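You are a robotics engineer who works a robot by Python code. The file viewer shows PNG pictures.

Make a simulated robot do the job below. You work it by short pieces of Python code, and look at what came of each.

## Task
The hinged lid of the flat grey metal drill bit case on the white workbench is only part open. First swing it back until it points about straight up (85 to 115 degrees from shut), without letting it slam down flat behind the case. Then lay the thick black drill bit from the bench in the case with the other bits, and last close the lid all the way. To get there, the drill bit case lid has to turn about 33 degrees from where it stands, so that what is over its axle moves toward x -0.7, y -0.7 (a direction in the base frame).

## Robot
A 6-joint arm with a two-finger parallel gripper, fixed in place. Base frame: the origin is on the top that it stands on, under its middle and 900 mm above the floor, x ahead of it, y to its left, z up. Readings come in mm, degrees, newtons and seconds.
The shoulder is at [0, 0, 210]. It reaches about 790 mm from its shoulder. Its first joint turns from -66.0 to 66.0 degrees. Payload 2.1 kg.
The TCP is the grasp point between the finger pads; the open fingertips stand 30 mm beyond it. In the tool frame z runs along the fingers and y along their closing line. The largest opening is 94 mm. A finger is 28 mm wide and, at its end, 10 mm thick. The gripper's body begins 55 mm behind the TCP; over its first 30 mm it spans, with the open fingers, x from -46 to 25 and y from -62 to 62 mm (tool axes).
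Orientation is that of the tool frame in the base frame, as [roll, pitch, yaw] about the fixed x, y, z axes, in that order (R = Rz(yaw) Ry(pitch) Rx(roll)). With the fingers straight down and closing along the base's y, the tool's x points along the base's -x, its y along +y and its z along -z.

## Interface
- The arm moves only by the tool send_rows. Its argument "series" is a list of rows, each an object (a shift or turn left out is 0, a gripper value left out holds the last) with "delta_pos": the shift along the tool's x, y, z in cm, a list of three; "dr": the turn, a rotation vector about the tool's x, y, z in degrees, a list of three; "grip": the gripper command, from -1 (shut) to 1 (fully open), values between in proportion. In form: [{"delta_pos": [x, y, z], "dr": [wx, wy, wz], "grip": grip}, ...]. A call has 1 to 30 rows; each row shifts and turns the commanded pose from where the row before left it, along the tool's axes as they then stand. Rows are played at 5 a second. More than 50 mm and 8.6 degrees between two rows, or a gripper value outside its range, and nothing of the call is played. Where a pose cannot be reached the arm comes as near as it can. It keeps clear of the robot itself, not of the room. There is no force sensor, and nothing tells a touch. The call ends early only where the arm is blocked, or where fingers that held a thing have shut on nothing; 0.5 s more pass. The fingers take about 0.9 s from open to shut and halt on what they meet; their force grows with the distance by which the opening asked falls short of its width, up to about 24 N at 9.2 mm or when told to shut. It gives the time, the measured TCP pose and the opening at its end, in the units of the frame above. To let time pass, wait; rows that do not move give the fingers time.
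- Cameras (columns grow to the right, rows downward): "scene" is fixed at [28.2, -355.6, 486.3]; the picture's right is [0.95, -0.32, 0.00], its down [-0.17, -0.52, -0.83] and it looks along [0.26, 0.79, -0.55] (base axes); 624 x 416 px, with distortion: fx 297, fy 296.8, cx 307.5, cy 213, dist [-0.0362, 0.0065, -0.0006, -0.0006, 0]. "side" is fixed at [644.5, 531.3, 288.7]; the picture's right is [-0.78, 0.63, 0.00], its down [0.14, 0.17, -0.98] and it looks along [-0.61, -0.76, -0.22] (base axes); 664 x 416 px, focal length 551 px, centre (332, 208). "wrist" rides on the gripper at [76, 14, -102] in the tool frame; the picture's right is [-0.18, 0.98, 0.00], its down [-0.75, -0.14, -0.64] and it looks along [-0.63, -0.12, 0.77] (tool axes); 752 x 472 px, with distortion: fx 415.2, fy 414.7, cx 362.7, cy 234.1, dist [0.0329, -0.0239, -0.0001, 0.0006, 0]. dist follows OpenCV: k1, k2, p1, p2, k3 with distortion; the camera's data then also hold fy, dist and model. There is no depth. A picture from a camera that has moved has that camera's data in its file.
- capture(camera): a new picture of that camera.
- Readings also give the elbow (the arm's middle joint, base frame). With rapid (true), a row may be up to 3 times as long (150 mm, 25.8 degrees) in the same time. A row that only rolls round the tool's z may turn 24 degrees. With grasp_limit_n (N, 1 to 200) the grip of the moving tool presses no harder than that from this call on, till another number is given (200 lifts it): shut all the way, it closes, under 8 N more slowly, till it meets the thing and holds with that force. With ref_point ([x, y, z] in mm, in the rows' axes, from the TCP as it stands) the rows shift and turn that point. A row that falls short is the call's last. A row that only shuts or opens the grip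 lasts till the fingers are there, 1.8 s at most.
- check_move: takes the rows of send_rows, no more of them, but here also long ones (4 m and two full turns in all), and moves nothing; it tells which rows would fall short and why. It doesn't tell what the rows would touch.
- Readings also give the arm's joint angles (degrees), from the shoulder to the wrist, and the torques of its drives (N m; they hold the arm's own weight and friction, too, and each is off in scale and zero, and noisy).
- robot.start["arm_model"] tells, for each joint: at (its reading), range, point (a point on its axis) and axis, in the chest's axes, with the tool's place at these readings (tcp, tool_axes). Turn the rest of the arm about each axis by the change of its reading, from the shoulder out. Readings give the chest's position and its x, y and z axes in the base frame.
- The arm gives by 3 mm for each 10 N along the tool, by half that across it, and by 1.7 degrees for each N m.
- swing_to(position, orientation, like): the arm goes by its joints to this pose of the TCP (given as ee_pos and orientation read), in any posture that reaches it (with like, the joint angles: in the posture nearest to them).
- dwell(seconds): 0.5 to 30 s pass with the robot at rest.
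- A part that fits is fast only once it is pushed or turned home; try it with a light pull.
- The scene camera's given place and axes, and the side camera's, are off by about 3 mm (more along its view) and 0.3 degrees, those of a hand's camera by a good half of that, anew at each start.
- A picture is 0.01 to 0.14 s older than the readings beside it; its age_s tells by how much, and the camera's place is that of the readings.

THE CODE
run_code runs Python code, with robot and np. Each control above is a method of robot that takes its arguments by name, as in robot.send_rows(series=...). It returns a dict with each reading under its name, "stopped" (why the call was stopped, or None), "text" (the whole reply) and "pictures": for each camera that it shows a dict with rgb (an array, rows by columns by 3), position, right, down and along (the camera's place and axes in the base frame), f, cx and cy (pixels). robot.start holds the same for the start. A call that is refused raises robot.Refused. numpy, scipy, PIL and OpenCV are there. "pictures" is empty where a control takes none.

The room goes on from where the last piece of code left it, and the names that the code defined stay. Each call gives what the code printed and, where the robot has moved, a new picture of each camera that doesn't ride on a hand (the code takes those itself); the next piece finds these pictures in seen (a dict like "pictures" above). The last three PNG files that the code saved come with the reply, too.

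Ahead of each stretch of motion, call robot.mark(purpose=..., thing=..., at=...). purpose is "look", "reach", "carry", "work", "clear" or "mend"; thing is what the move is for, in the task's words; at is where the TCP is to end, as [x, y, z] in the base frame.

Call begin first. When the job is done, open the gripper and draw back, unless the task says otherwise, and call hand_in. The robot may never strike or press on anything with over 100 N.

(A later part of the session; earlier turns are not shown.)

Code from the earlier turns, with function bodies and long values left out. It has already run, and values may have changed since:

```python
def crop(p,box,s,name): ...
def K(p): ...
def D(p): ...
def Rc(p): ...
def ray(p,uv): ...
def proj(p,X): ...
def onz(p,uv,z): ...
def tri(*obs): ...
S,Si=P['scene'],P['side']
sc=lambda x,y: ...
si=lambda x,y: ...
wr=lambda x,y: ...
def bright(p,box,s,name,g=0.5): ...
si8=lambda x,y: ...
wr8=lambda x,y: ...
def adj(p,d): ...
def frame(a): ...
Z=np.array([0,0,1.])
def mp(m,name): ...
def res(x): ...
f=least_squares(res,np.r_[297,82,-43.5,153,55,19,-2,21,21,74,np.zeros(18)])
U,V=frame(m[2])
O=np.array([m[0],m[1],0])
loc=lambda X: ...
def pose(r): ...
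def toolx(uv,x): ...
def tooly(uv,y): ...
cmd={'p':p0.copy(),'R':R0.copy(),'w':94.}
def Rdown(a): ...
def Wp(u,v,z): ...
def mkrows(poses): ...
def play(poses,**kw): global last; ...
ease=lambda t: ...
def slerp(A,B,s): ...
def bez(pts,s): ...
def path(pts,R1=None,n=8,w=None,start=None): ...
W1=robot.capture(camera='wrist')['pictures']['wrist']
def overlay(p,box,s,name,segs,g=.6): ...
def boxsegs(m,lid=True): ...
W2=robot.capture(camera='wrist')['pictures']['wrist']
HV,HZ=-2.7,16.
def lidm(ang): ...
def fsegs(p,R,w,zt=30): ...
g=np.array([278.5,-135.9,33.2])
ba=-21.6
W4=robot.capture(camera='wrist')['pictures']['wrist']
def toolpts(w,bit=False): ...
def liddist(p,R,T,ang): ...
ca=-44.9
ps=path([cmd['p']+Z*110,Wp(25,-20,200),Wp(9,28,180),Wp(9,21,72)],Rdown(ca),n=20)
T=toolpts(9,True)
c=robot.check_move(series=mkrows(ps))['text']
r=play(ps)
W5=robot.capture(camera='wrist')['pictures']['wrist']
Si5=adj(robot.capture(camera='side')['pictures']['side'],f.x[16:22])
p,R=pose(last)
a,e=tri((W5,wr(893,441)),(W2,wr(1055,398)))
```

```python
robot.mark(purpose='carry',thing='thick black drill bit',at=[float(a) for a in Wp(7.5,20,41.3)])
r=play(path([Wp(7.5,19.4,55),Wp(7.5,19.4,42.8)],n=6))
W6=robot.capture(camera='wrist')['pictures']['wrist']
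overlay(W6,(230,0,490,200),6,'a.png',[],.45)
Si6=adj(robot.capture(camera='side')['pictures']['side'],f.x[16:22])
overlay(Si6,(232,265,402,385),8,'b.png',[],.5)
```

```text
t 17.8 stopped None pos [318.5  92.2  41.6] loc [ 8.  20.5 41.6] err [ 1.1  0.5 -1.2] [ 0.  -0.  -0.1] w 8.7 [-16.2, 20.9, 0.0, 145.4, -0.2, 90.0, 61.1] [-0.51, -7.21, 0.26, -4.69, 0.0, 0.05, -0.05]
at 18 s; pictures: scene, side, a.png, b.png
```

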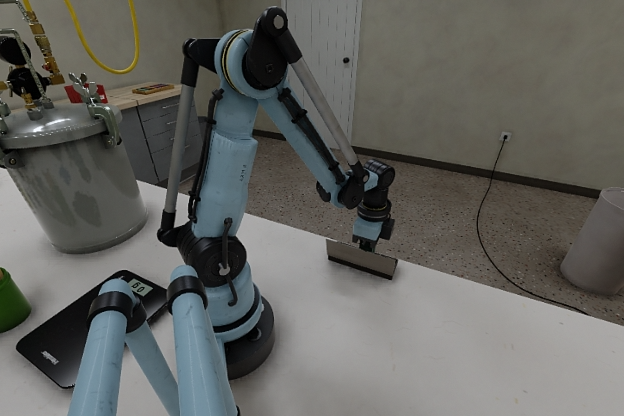

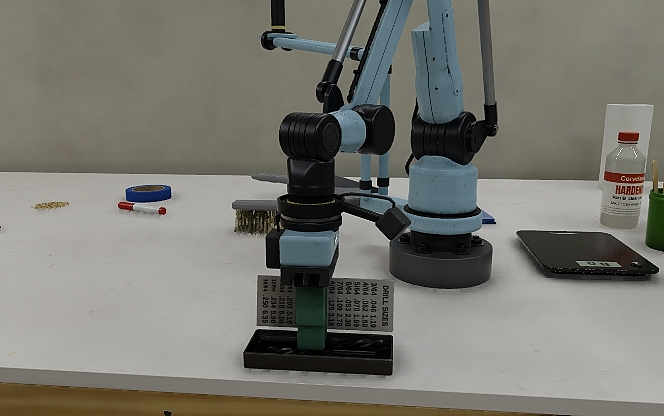

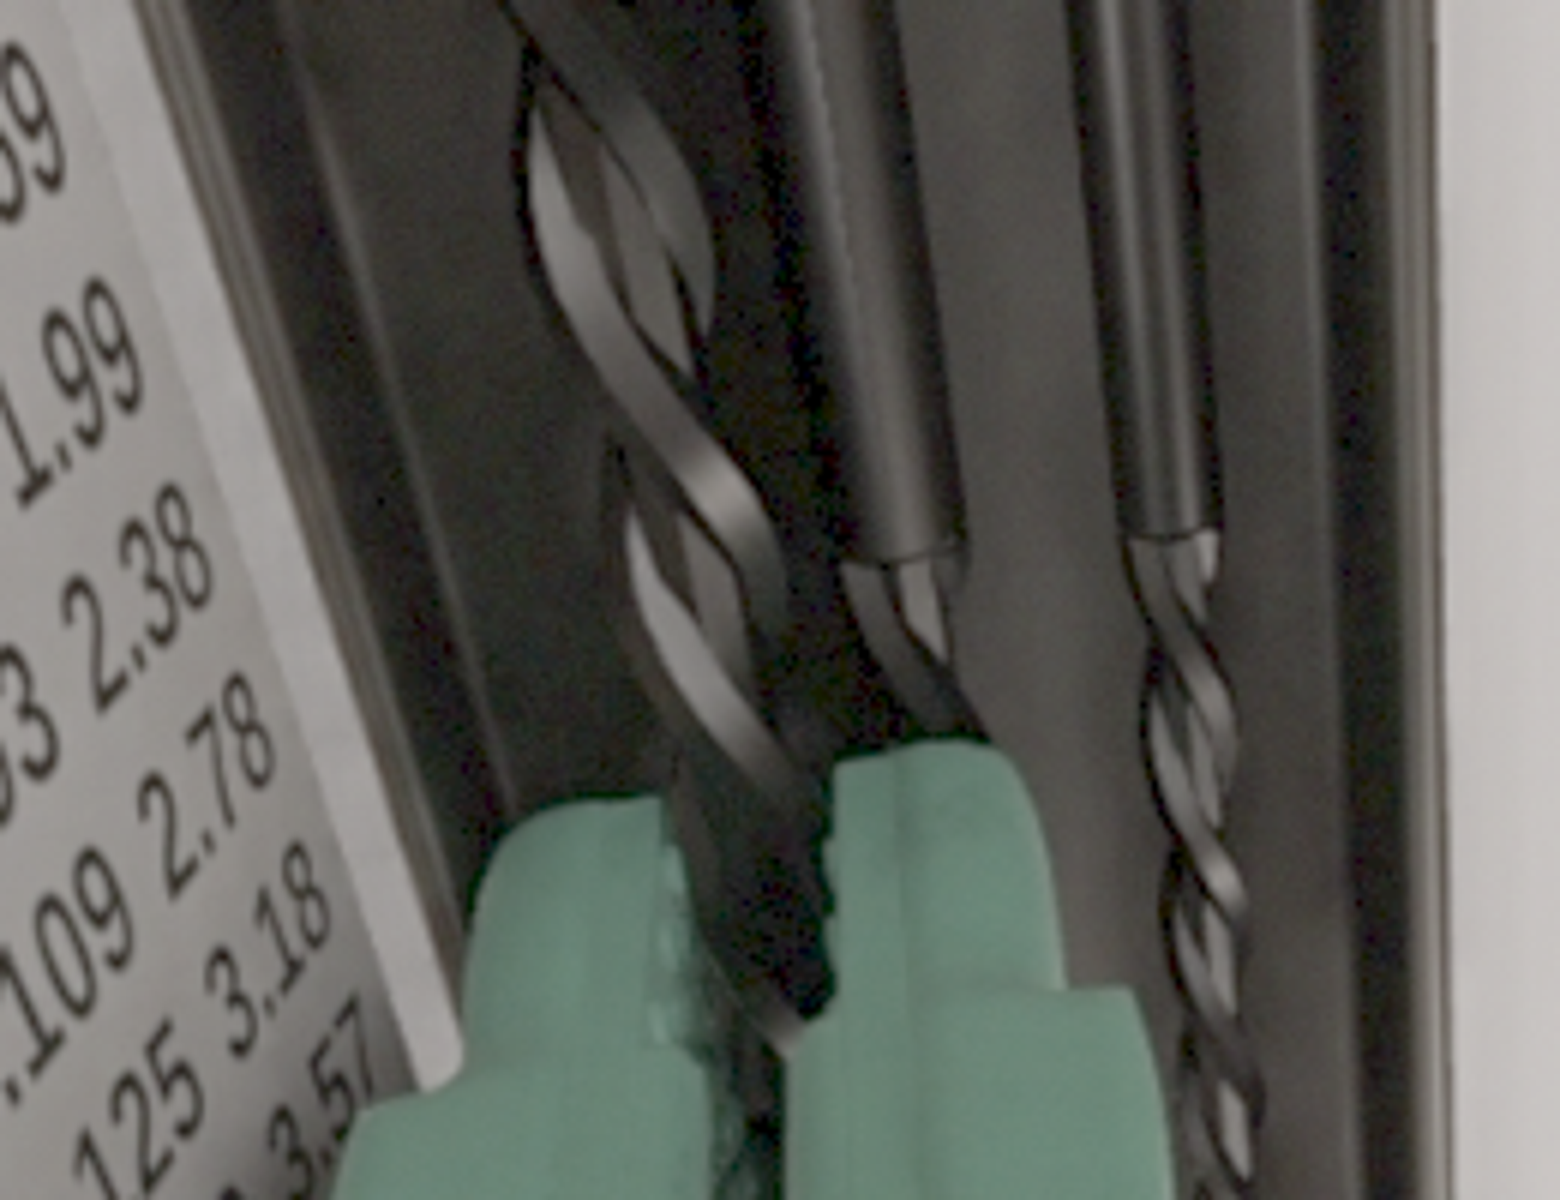

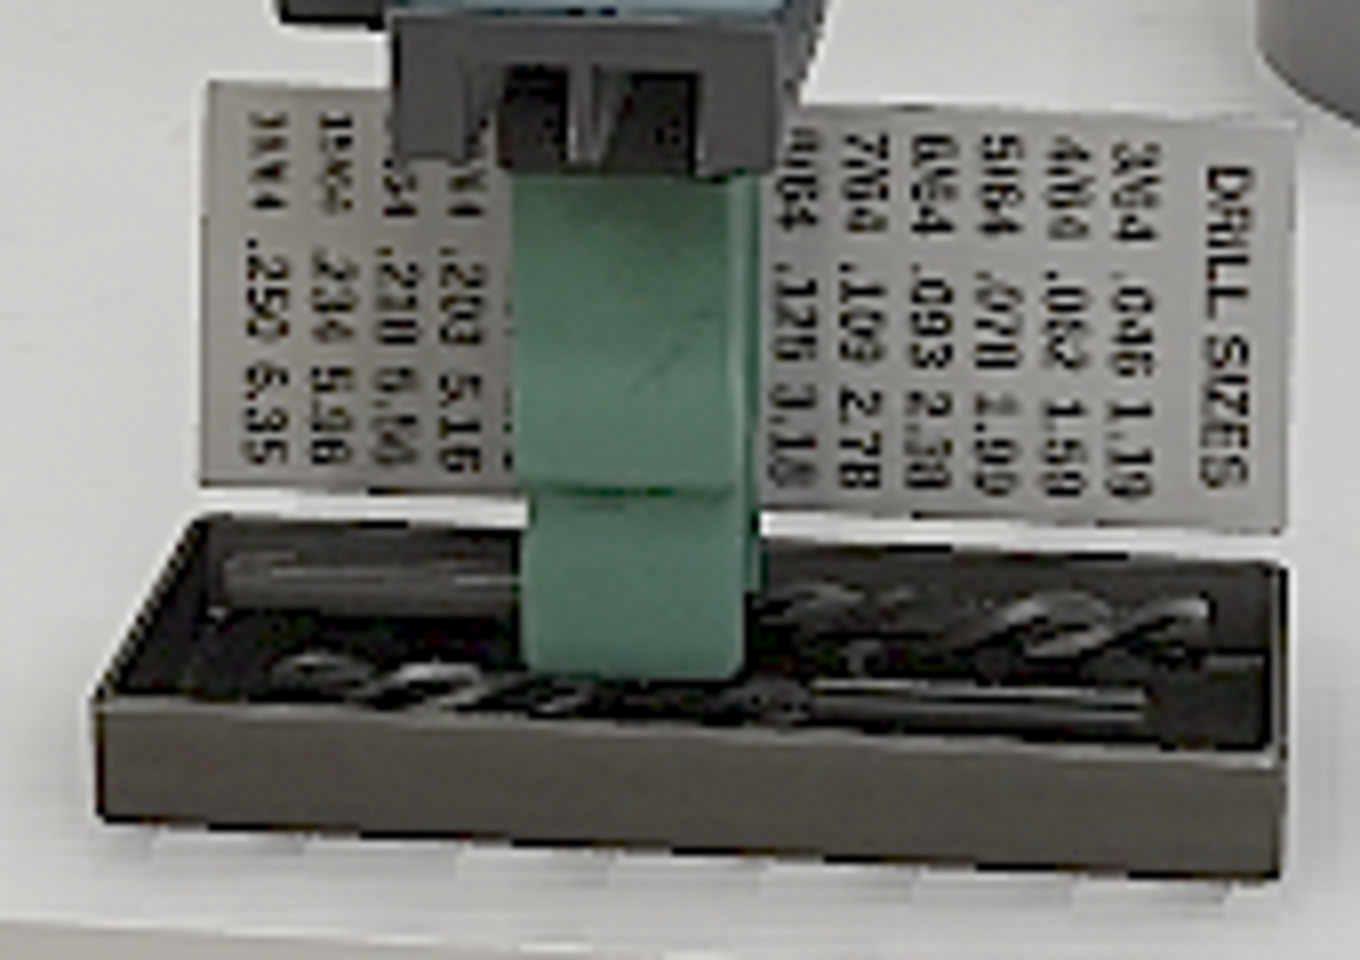

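```python
robot.mark(purpose='clear',thing='thick black drill bit',at=[float(a) for a in pose(last)[0]])
r=play([(cmd['p'],cmd['R'],13.5)])
W7=robot.capture(camera='wrist')['pictures']['wrist']
overlay(W7,(230,0,490,300),4,'a.png',[],.45)
Si7=adj(robot.capture(camera='side')['pictures']['side'],f.x[16:22])
overlay(Si7,(232,265,402,385),8,'b.png',[],.5)
```

```text
t 18.6 stopped None pos [318.7  92.3  41.4] loc [ 8.1 20.7 41.4] err [ 1.3  0.6 -1.4] [ 0.1 -0.1 -0.1] w 13.4 [-16.2, 20.9, 0.0, 145.5, -0.1, 89.9, 61.1] [-0.72, -7.86, 0.22, -4.79, -0.07, 0.23, -0.03]
at 19 s; pictures: scene, side, a.png, b.png
```

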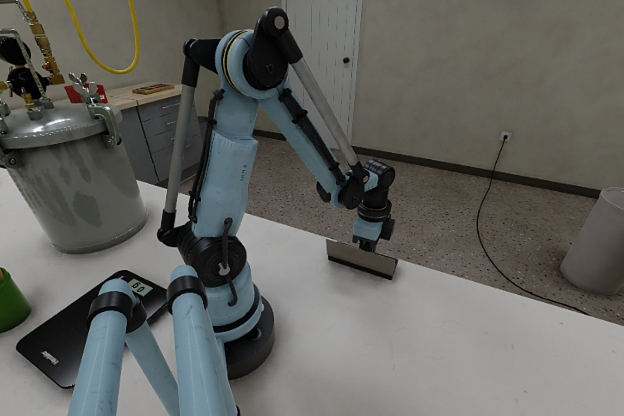

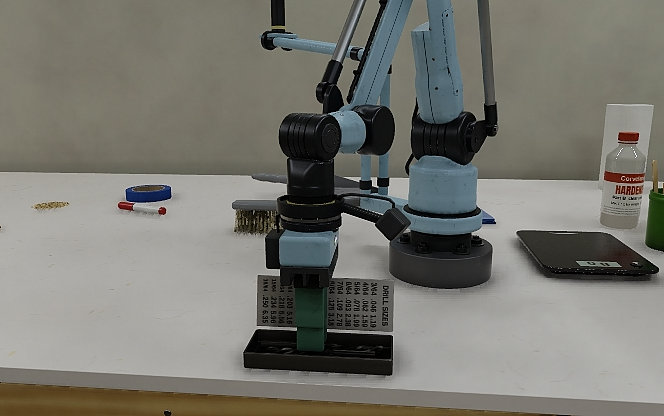

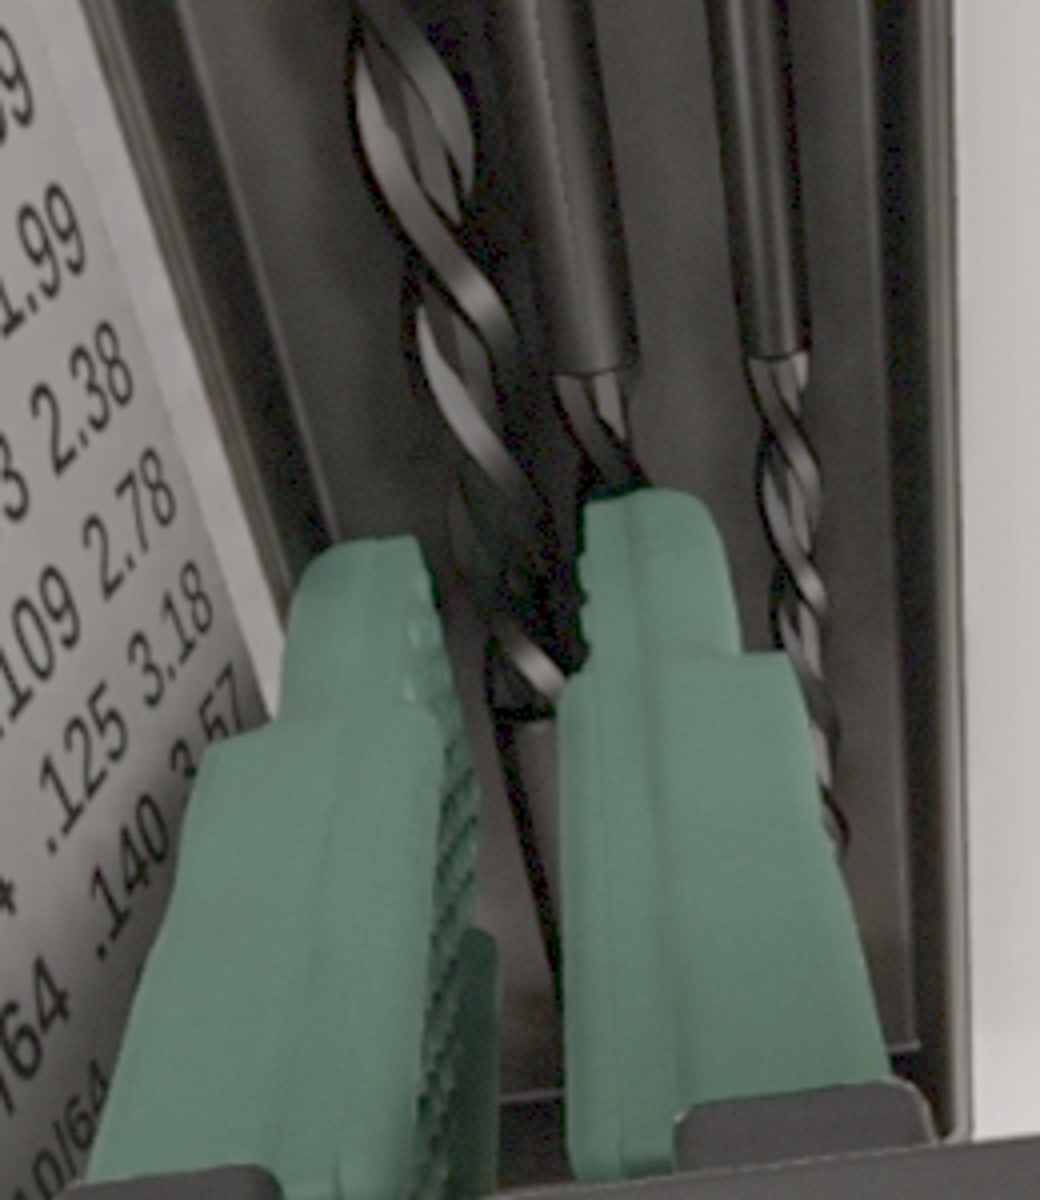

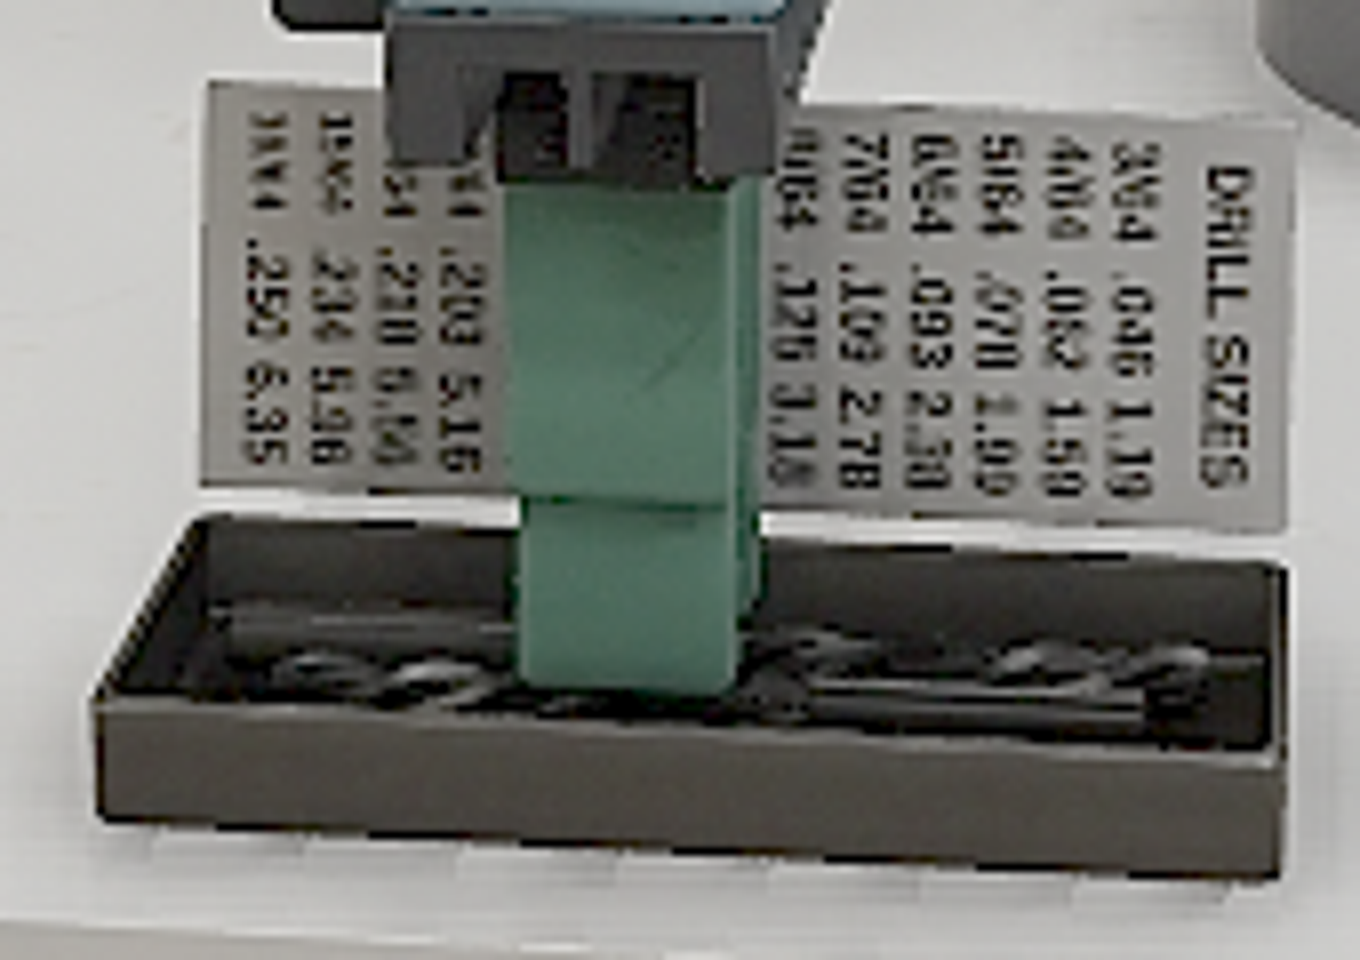

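```python
ps=path([Wp(7.5,21,105),Wp(4,18,165),Wp(0,-52,150),Wp(0,-42,94)],Rdown(ca),n=14)
T=toolpts(13.5)
print(np.array([np.r_[loc(q[0]),liddist(q[0],q[1],T,100)] for q in ps]))
assert min(liddist(q[0],q[1],T,100) for q in ps)>6
c=robot.check_move(series=mkrows(ps))['text'];print(c);assert 'every row' in c
robot.mark(purpose='reach',thing='lid of the drill bit case',at=[float(a) for a in Wp(0,-42,94)])
r=play(ps)
W8=robot.capture(camera='wrist')['pictures']['wrist']
overlay(W8,(300,0,660,300),4,'a.png',boxsegs(lidm(100)),.45)
Si8=adj(robot.capture(camera='side')['pictures']['side'],f.x[16:22])
overlay(Si8,(232,265,402,385),8,'b.png',[],.5)
```

```text
[[  7.5  19.5  45.9   7. ]
 [  7.4  19.6  55.1   8.7]
 [  7.3  19.5  69.4  11.1]
 [  6.8  18.2  87.4  13.7]
 [  6.1  14.7 106.2  13.5]
 [  5.1   7.8 122.9  18.8]
 [  3.8  -2.4 134.2  29. ]
 [  2.6 -14.8 138.4  33.6]
 [  1.5 -26.9 135.3  30. ]
 [  0.7 -36.2 126.7  21.7]
 [  0.3 -41.4 115.3  13.5]
 [  0.1 -42.9 104.5  10.4]
 [  0.  -42.4  96.8  10. ]
 [  0.  -42.   94.    9.6]]
every row is in reach
t 21.9 stopped None pos [268.4  53.6  92.6] loc [ -0.6 -42.1  92.6] err [-0.5  0.3 -1.4] [ 0.  -0.  -0.1] w 13.6 [-11.4, -1.9, 0.0, 133.2, -0.2, 90.0, 56.3] [-1.16, -5.37, 0.36, -5.59, 0.0, 0.01, 0.03]
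at 22 s; pictures: scene, side, a.png, b.png
```

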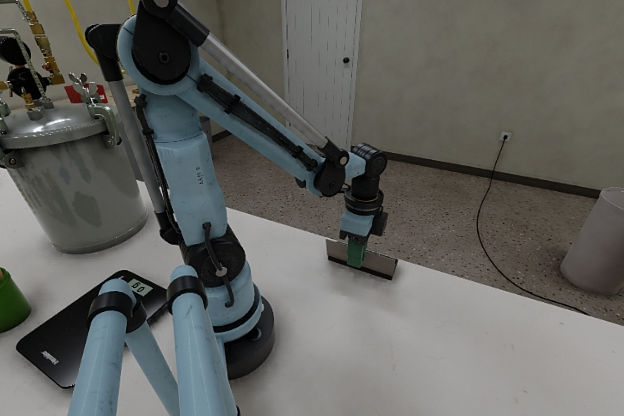

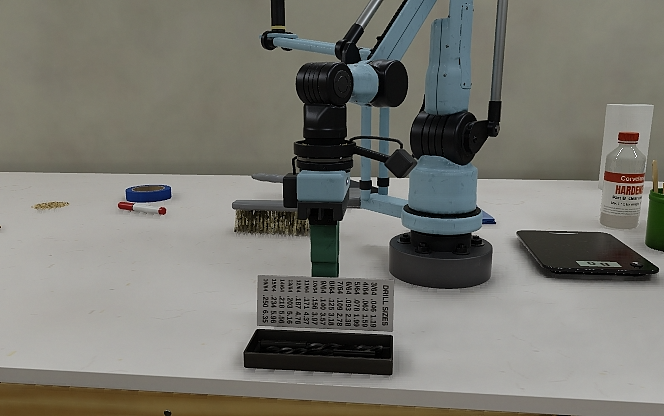

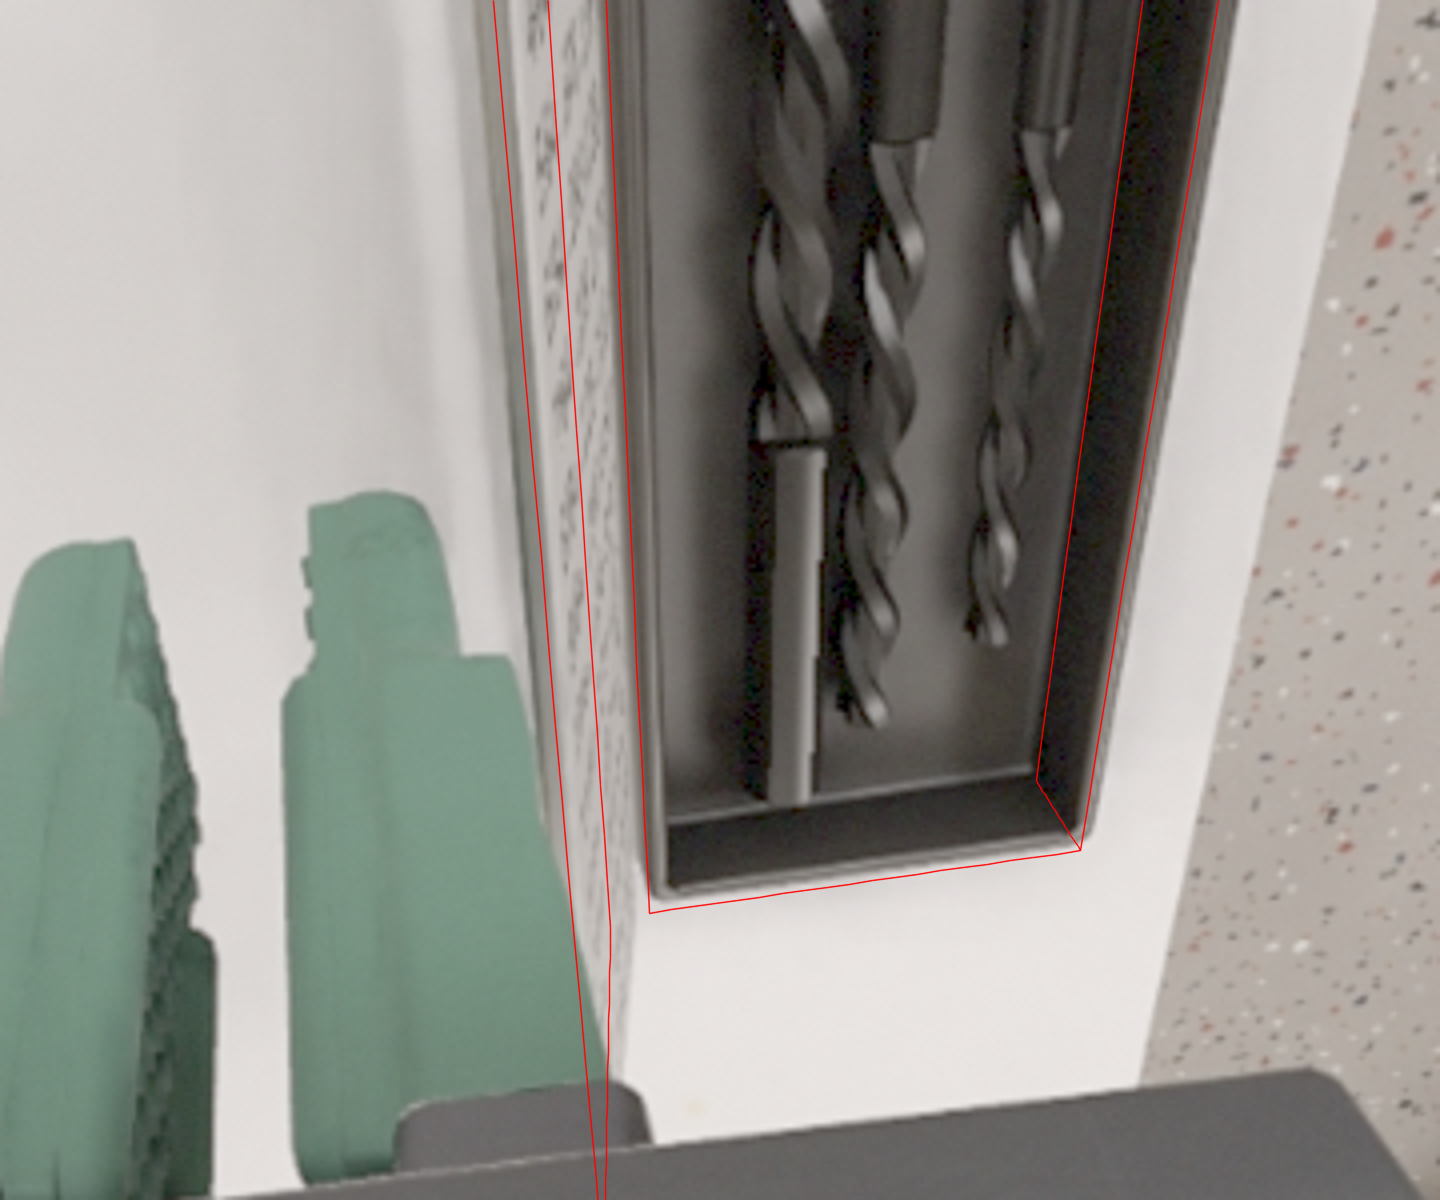

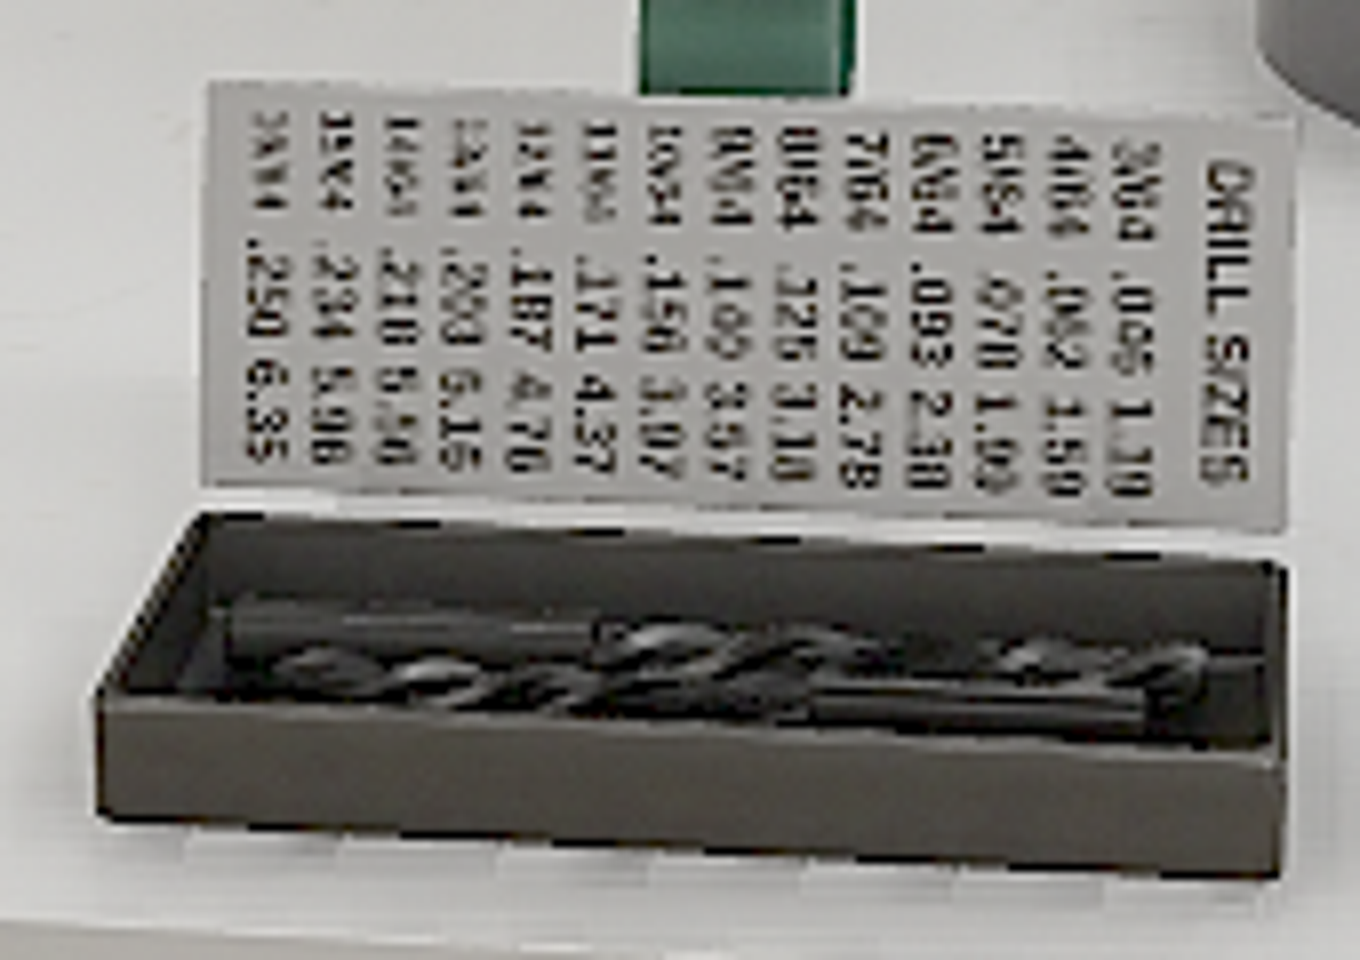

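```python
def arcp(th,r=49):
    a=np.radians(th); v=HV+r*np.cos(a)-2.8*np.sin(a); z=HZ+r*np.sin(a)+2.8*np.cos(a)
    return Wp(0,v-16.75,z+30+1.2)
th0=114;off=cmd['p']-arcp(th0);print(off)
n=18
ps=[]
for i in range(1,n+1):
    s=ease(i/n); ps.append((arcp(th0*(1-s))+off*max(0,1-3*s),Rdown(ca),None))
print(np.array([loc(q[0]) for q in ps]))
c=robot.check_move(series=mkrows(ps))['text'];print(c);assert 'every row' in c
robot.mark(purpose='work',thing='lid of the drill bit case',at=[float(a) for a in ps[-1][0]])
r=play(ps)
W9=robot.capture(camera='wrist')['pictures']['wrist']
overlay(W9,(200,0,560,320),4,'a.png',boxsegs(lidm(0)),.6)
Si9=adj(robot.capture(camera='side')['pictures']['side'],f.x[16:22])
overlay(Si9,(232,295,402,385),8,'b.png',[],.5)
overlay(Si9,(232,295,402,385),8,'c.png',boxsegs(lidm(0)),.5)
```

```text
[-0.  -0.   3.2]
[[ -0.  -41.3  94.3]
 [  0.  -39.3  95. ]
 [  0.  -36.   96. ]
 [  0.  -31.3  96.9]
 [  0.  -25.4  97.4]
 [ -0.  -18.4  97.1]
 [  0.  -10.7  95.5]
 [  0.   -2.8  93.4]
 [ -0.    4.9  89.8]
 [ -0.   11.9  85. ]
 [  0.   17.7  79.3]
 [  0.   22.3  73. ]
 [ -0.   25.5  66.9]
 [ -0.   27.6  61.2]
 [ -0.   28.7  56.5]
 [ -0.   29.3  52.9]
 [ -0.   29.5  50.7]
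 [  0.   29.6  50. ]]
every row is in reach
t 25.8 stopped None pos [319.8 105.6  51. ] loc [-0.5 31.  51. ] err [0.6 1.4 1. ] [ 0.  -0.  -0.1] w 13.6 [-18.2, 19.7, 0.0, 142.3, -0.1, 90.1, 63.2] [-1.03, -6.6, 0.4, -3.6, 0.08, -0.19, -0.02]
at 26 s; pictures: scene, side, a.png, b.png, c.png
```

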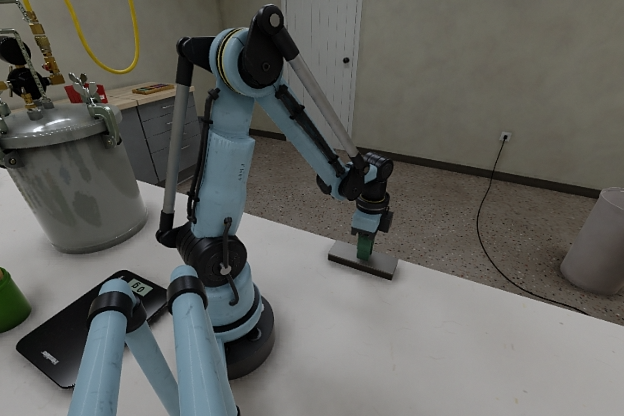

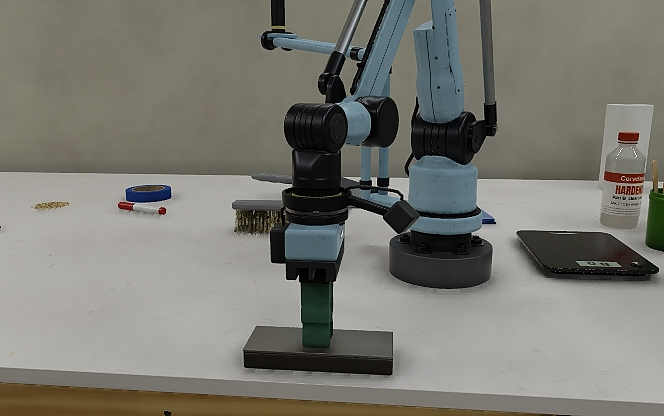

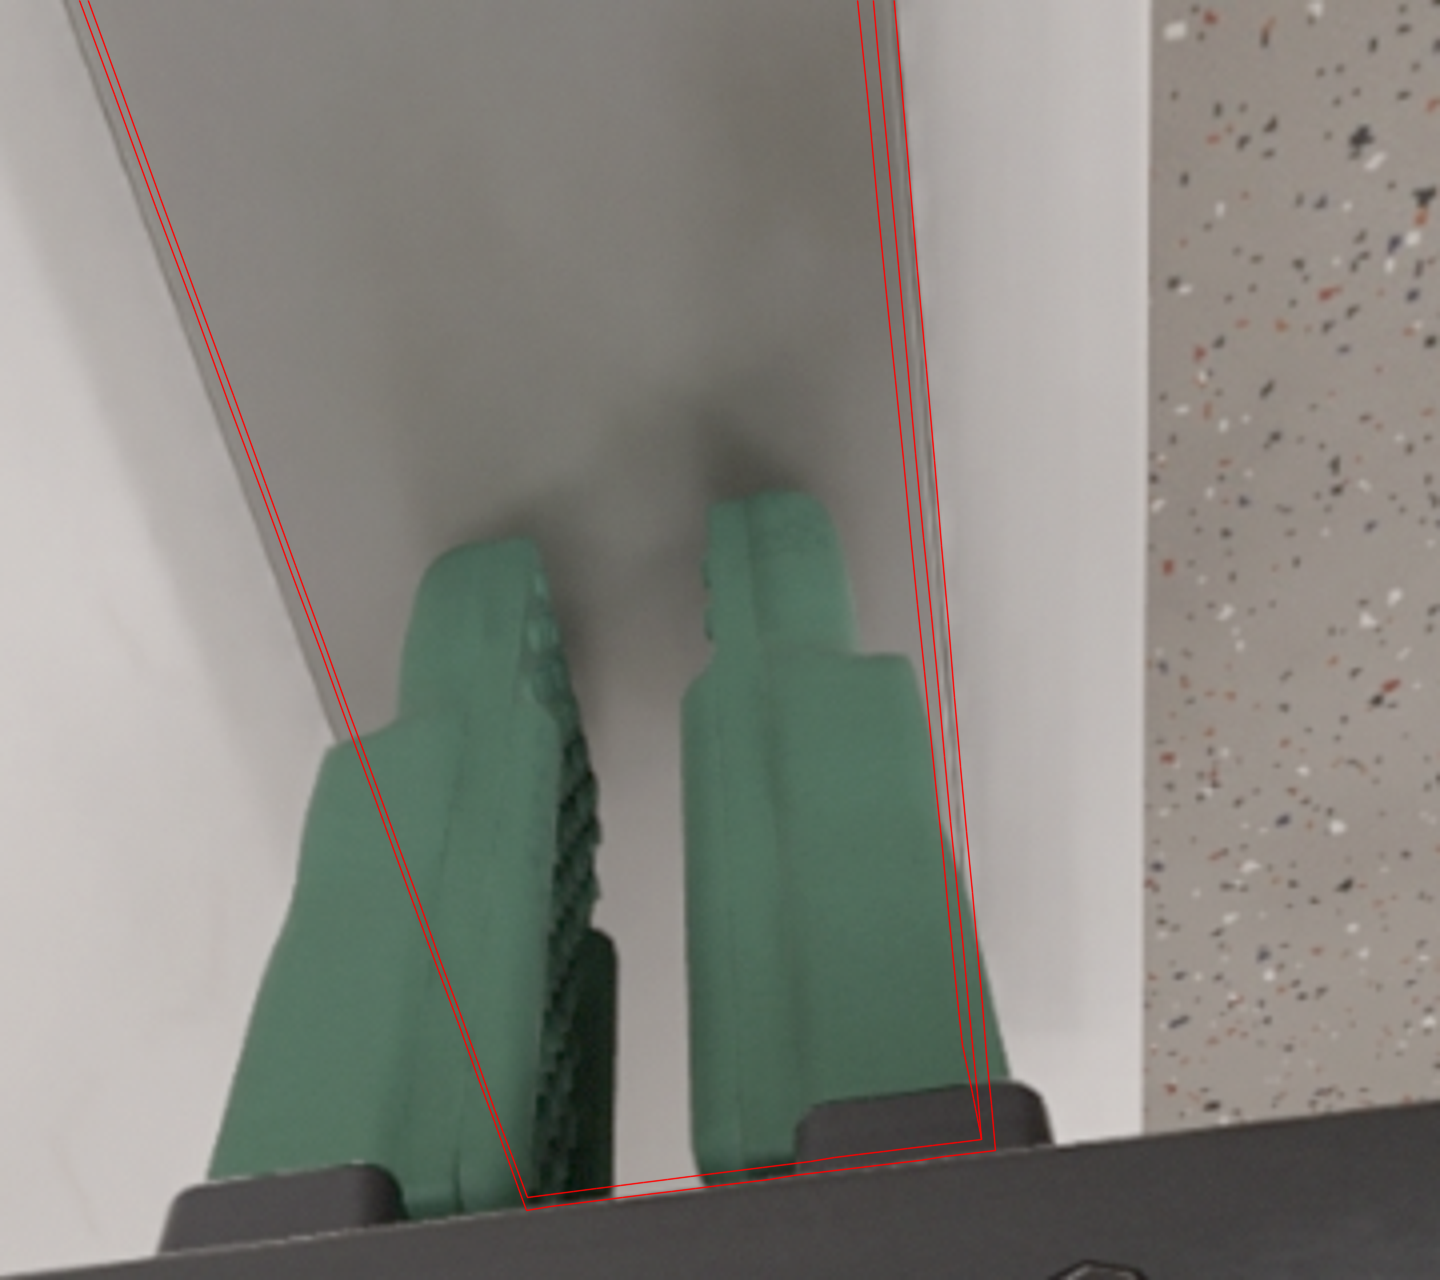

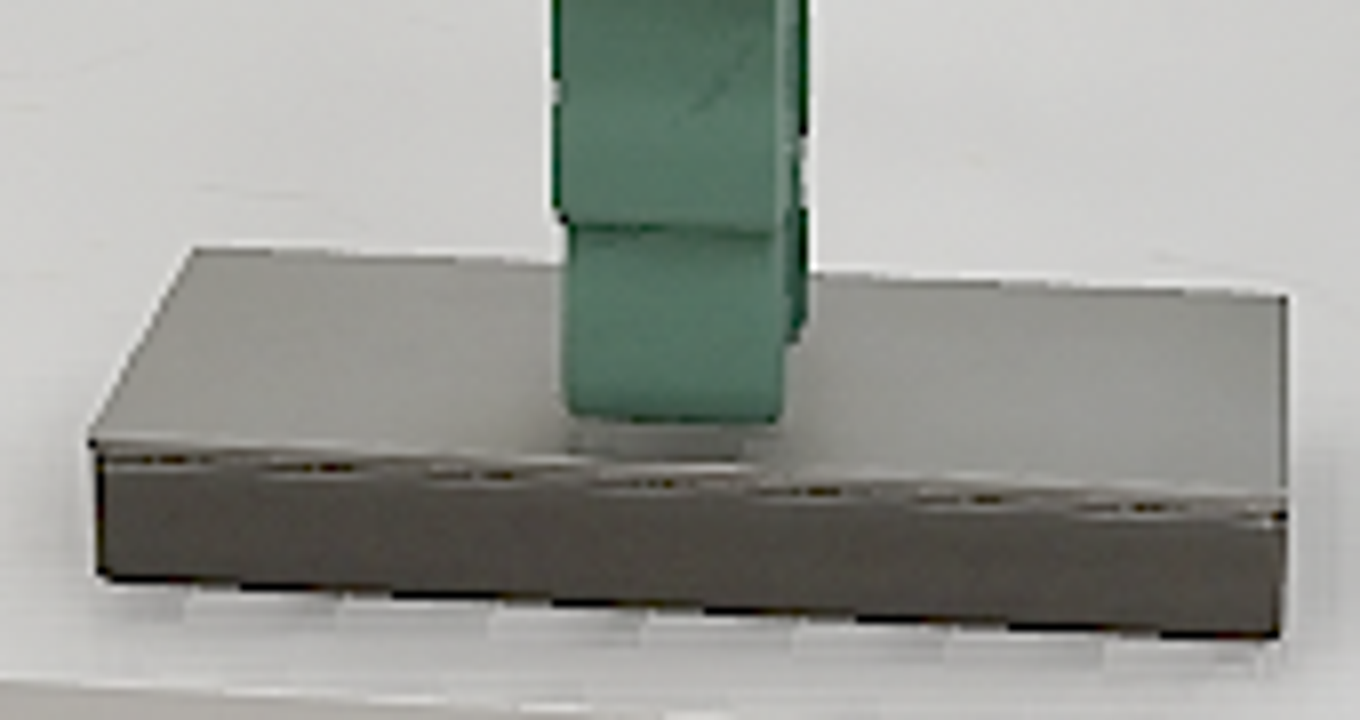

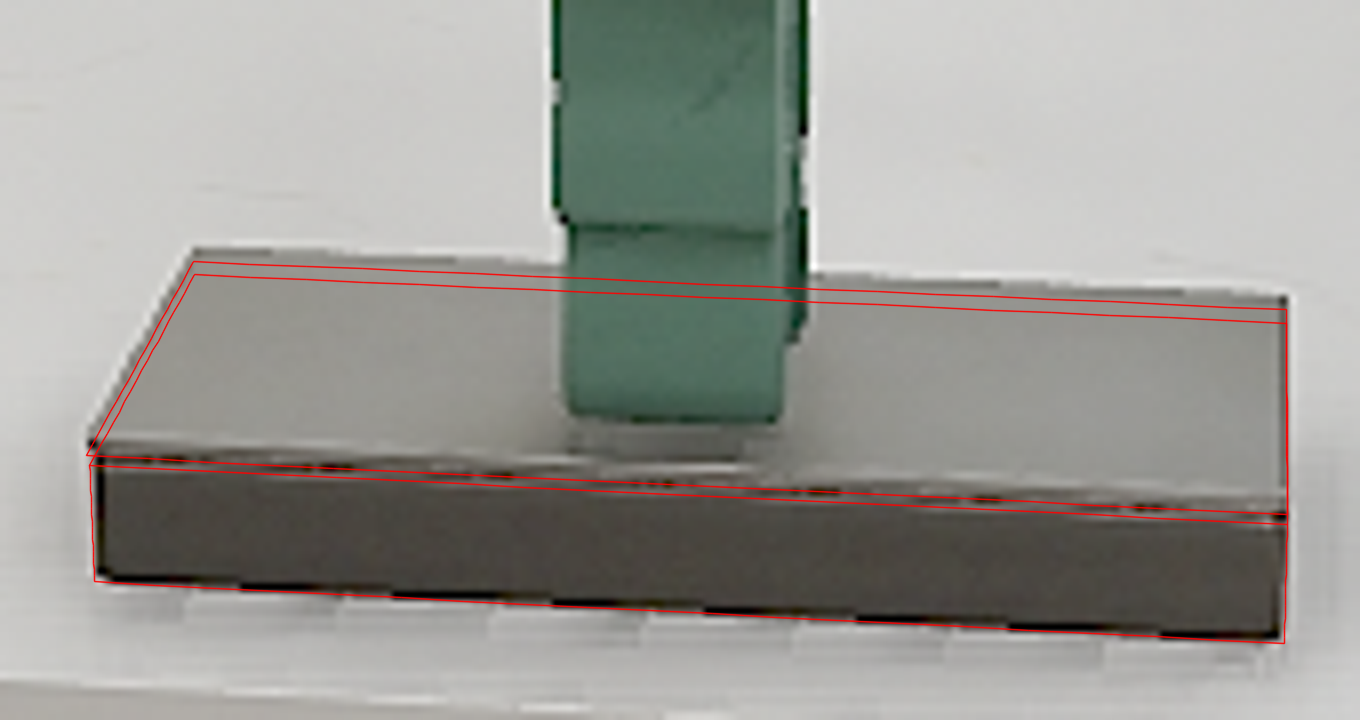

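```python
S9=adj(seen['scene'],f.x[10:16])
imgs=[robot.capture(camera='side')['pictures']['side']['rgb'].astype(float) for _ in range(3)]
A=dict(Si9);A['rgb']=np.mean(imgs,0)
overlay(A,(236,318,286,374),20,'a.png',[],.5)
overlay(Si8,(236,318,286,374),20,'b.png',[],.5)
def edge(img,cols,r0,r1,sign):
    out=[]
    for c in cols:
        k=int(round((c-260)*0.047));g=img[r0+k:r1+k,c].astype(float).mean(1);d=np.maximum(sign*np.diff(g),0);i=d.argmax();lo,hi=max(i-1,0),min(i+2,len(d))
        out.append((c,r0+k+.5+np.average(np.arange(lo,hi),weights=d[lo:hi])))
    return np.array(out)
def onv(p,uv,v):
    o,d=ray(p,uv);return loc(o+d*(v-(o-O)@V)/(d@V))
cols=list(range(262,296))+list(range(340,388))
for name,img,r0,r1,s,v in[('rear rim',Si8['rgb'],327,334,-1,0),('rear lid',A['rgb'],322,330,-1,0),('front rim low edge',Si8['rgb'],353,358,-1,57),('front lid low edge',A['rgb'],349,356,-1,57),('bottom',A['rgb'],364,372,1,57),('bottom0',Si['rgb'],364,372,1,57)]:
    E=edge(img,cols,r0,r1,s);zz=[onv(Si9,q,v)[2] for q in E];print(name,round(np.mean(zz),2),round(np.std(zz),2))
for c in (262,272,282,350,360):
    k=int(round((c-260)*0.05));print(c,A['rgb'][346+k:360+k,c].mean(1).round(),Si8['rgb'][346+k:360+k,c].mean(1).round())
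```

```text
rear rim 16.86 0.22
rear lid 20.66 0.19
front rim low edge 16.3 0.28
front lid low edge 19.61 1.02
bottom -0.02 0.17
bottom0 -0.26 0.18
262 [ 89.  89.  88.  89. 104.  27.  34.  25.  23.  21.  18.  19.  18.  18.] [ 4.  0.  0.  1.  1.  0.  0. 45. 22. 22. 21. 20. 19. 19.]
272 [ 89.  89.  87. 108.  58.  40.   3.  49.  18.  20.  18.  18.  18.  17.] [24.  4. 11.  3.  2.  0. 48. 47. 19. 21. 20. 19. 18. 18.]
282 [87. 87. 85. 89. 89. 26. 36. 30. 22. 21. 20. 19. 19. 18.] [ 0. 37. 64.  6.  0.  0.  8. 42. 23. 23. 21. 20. 19. 19.]
350 [86. 85. 86. 88. 95. 53. 56. 18. 43. 20. 22. 19. 18. 18.] [29. 16.  6. 23.  4.  1.  0. 46. 53. 20. 22. 20. 20. 20.]
360 [88. 88. 85. 96. 90. 35. 41. 39. 23. 22. 21. 20. 18. 18.] [52.  0. 25. 10.  2.  0. 43. 45. 23. 23. 21. 20. 19. 19.]
at 26 s; pictures: a.png, b.png
```

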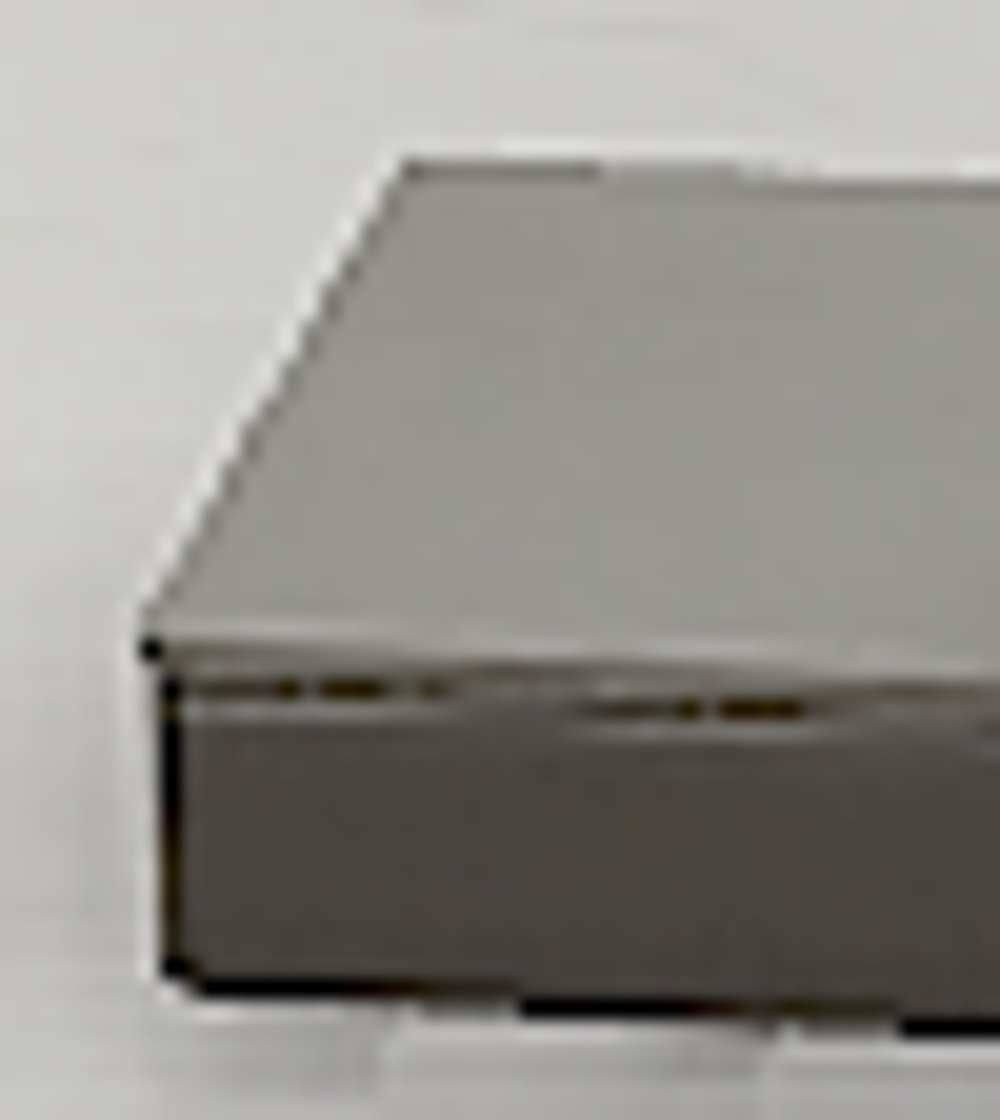

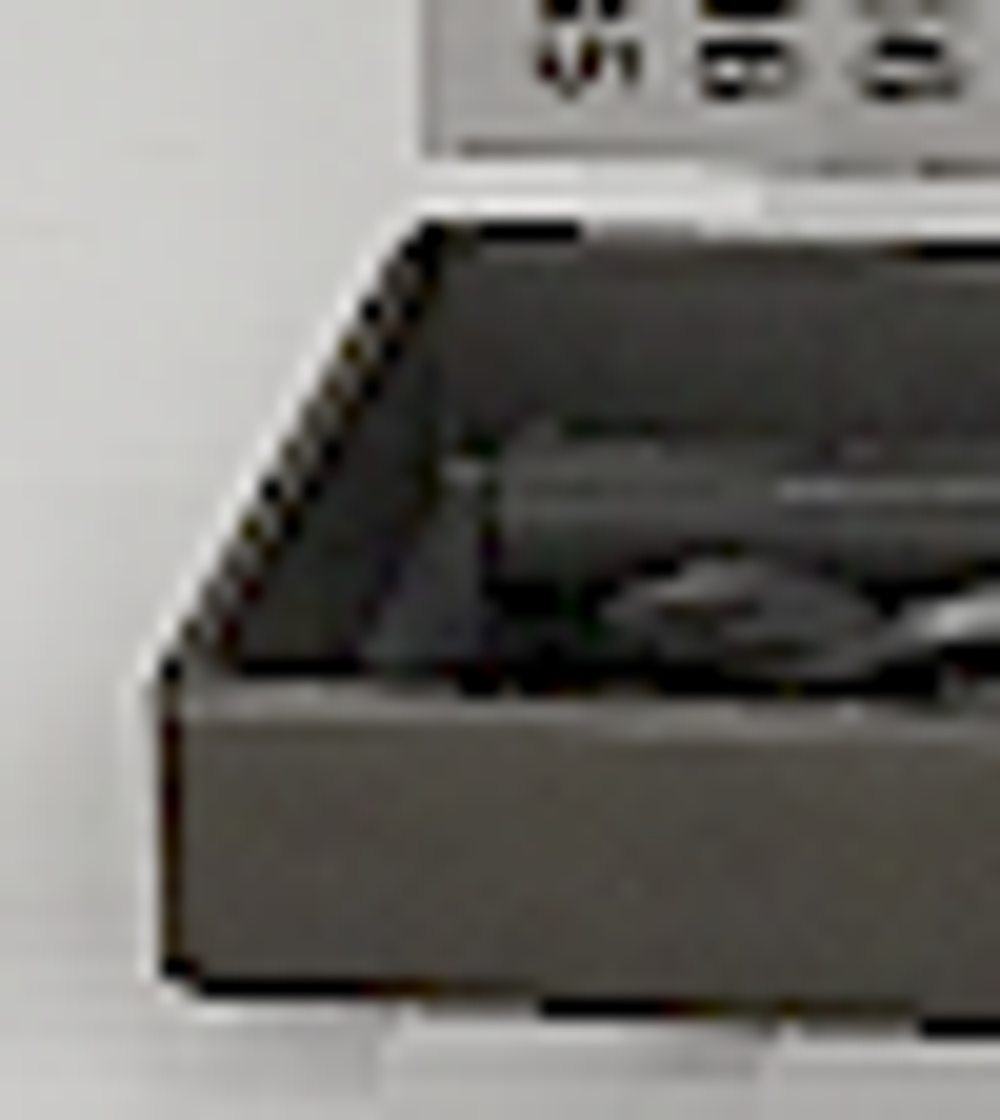

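```python
ps=path([Wp(0,30,170)],n=8)
ps=[(q[0],q[1],94 if i>=2 else None) for i,q in enumerate(ps)]
robot.mark(purpose='clear',thing='lid of the drill bit case',at=[float(a) for a in ps[-1][0]])
r=play(ps)
Si10=adj(robot.capture(camera='side')['pictures']['side'],f.x[16:22])
overlay(Si10,(232,295,402,385),8,'a.png',[],.5)
W10=robot.capture(camera='wrist')['pictures']['wrist']
overlay(W10,(0,0,752,472),1,'b.png',[],.7)
for c in (262,272,282,350,360):
    k=int(round((c-260)*0.05));print(c,Si10['rgb'][346+k:360+k,c].mean(1).round())
```

```text
t 27.8 stopped None pos [321.4 106.3 168.4] loc [  0.1  32.6 168.4] err [ 1.9  1.7 -1.6] [ 0.  -0.  -0.1] w 93.5 [-18.3, 1.4, 0.0, 112.3, -0.1, 90.0, 63.2] [-0.95, -6.72, 0.27, -7.05, 0.01, 0.06, 0.01]
262 [90. 89. 90. 93. 95. 33. 43. 25. 23. 18. 19. 18. 18. 18.]
272 [ 89.  89.  86. 110.  59.  43.  13.  47.  19.  21.  19.  19.  18.  18.]
282 [90. 91. 90. 93. 91. 30. 33. 29. 23. 22. 20. 19. 19. 17.]
350 [86. 86. 87. 89. 94. 48. 54. 19. 51. 20. 20. 19. 19. 18.]
360 [87. 85. 85. 92. 94. 29. 35. 40. 23. 23. 20. 20. 20. 19.]
at 28 s; pictures: scene, side, a.png, b.png
```

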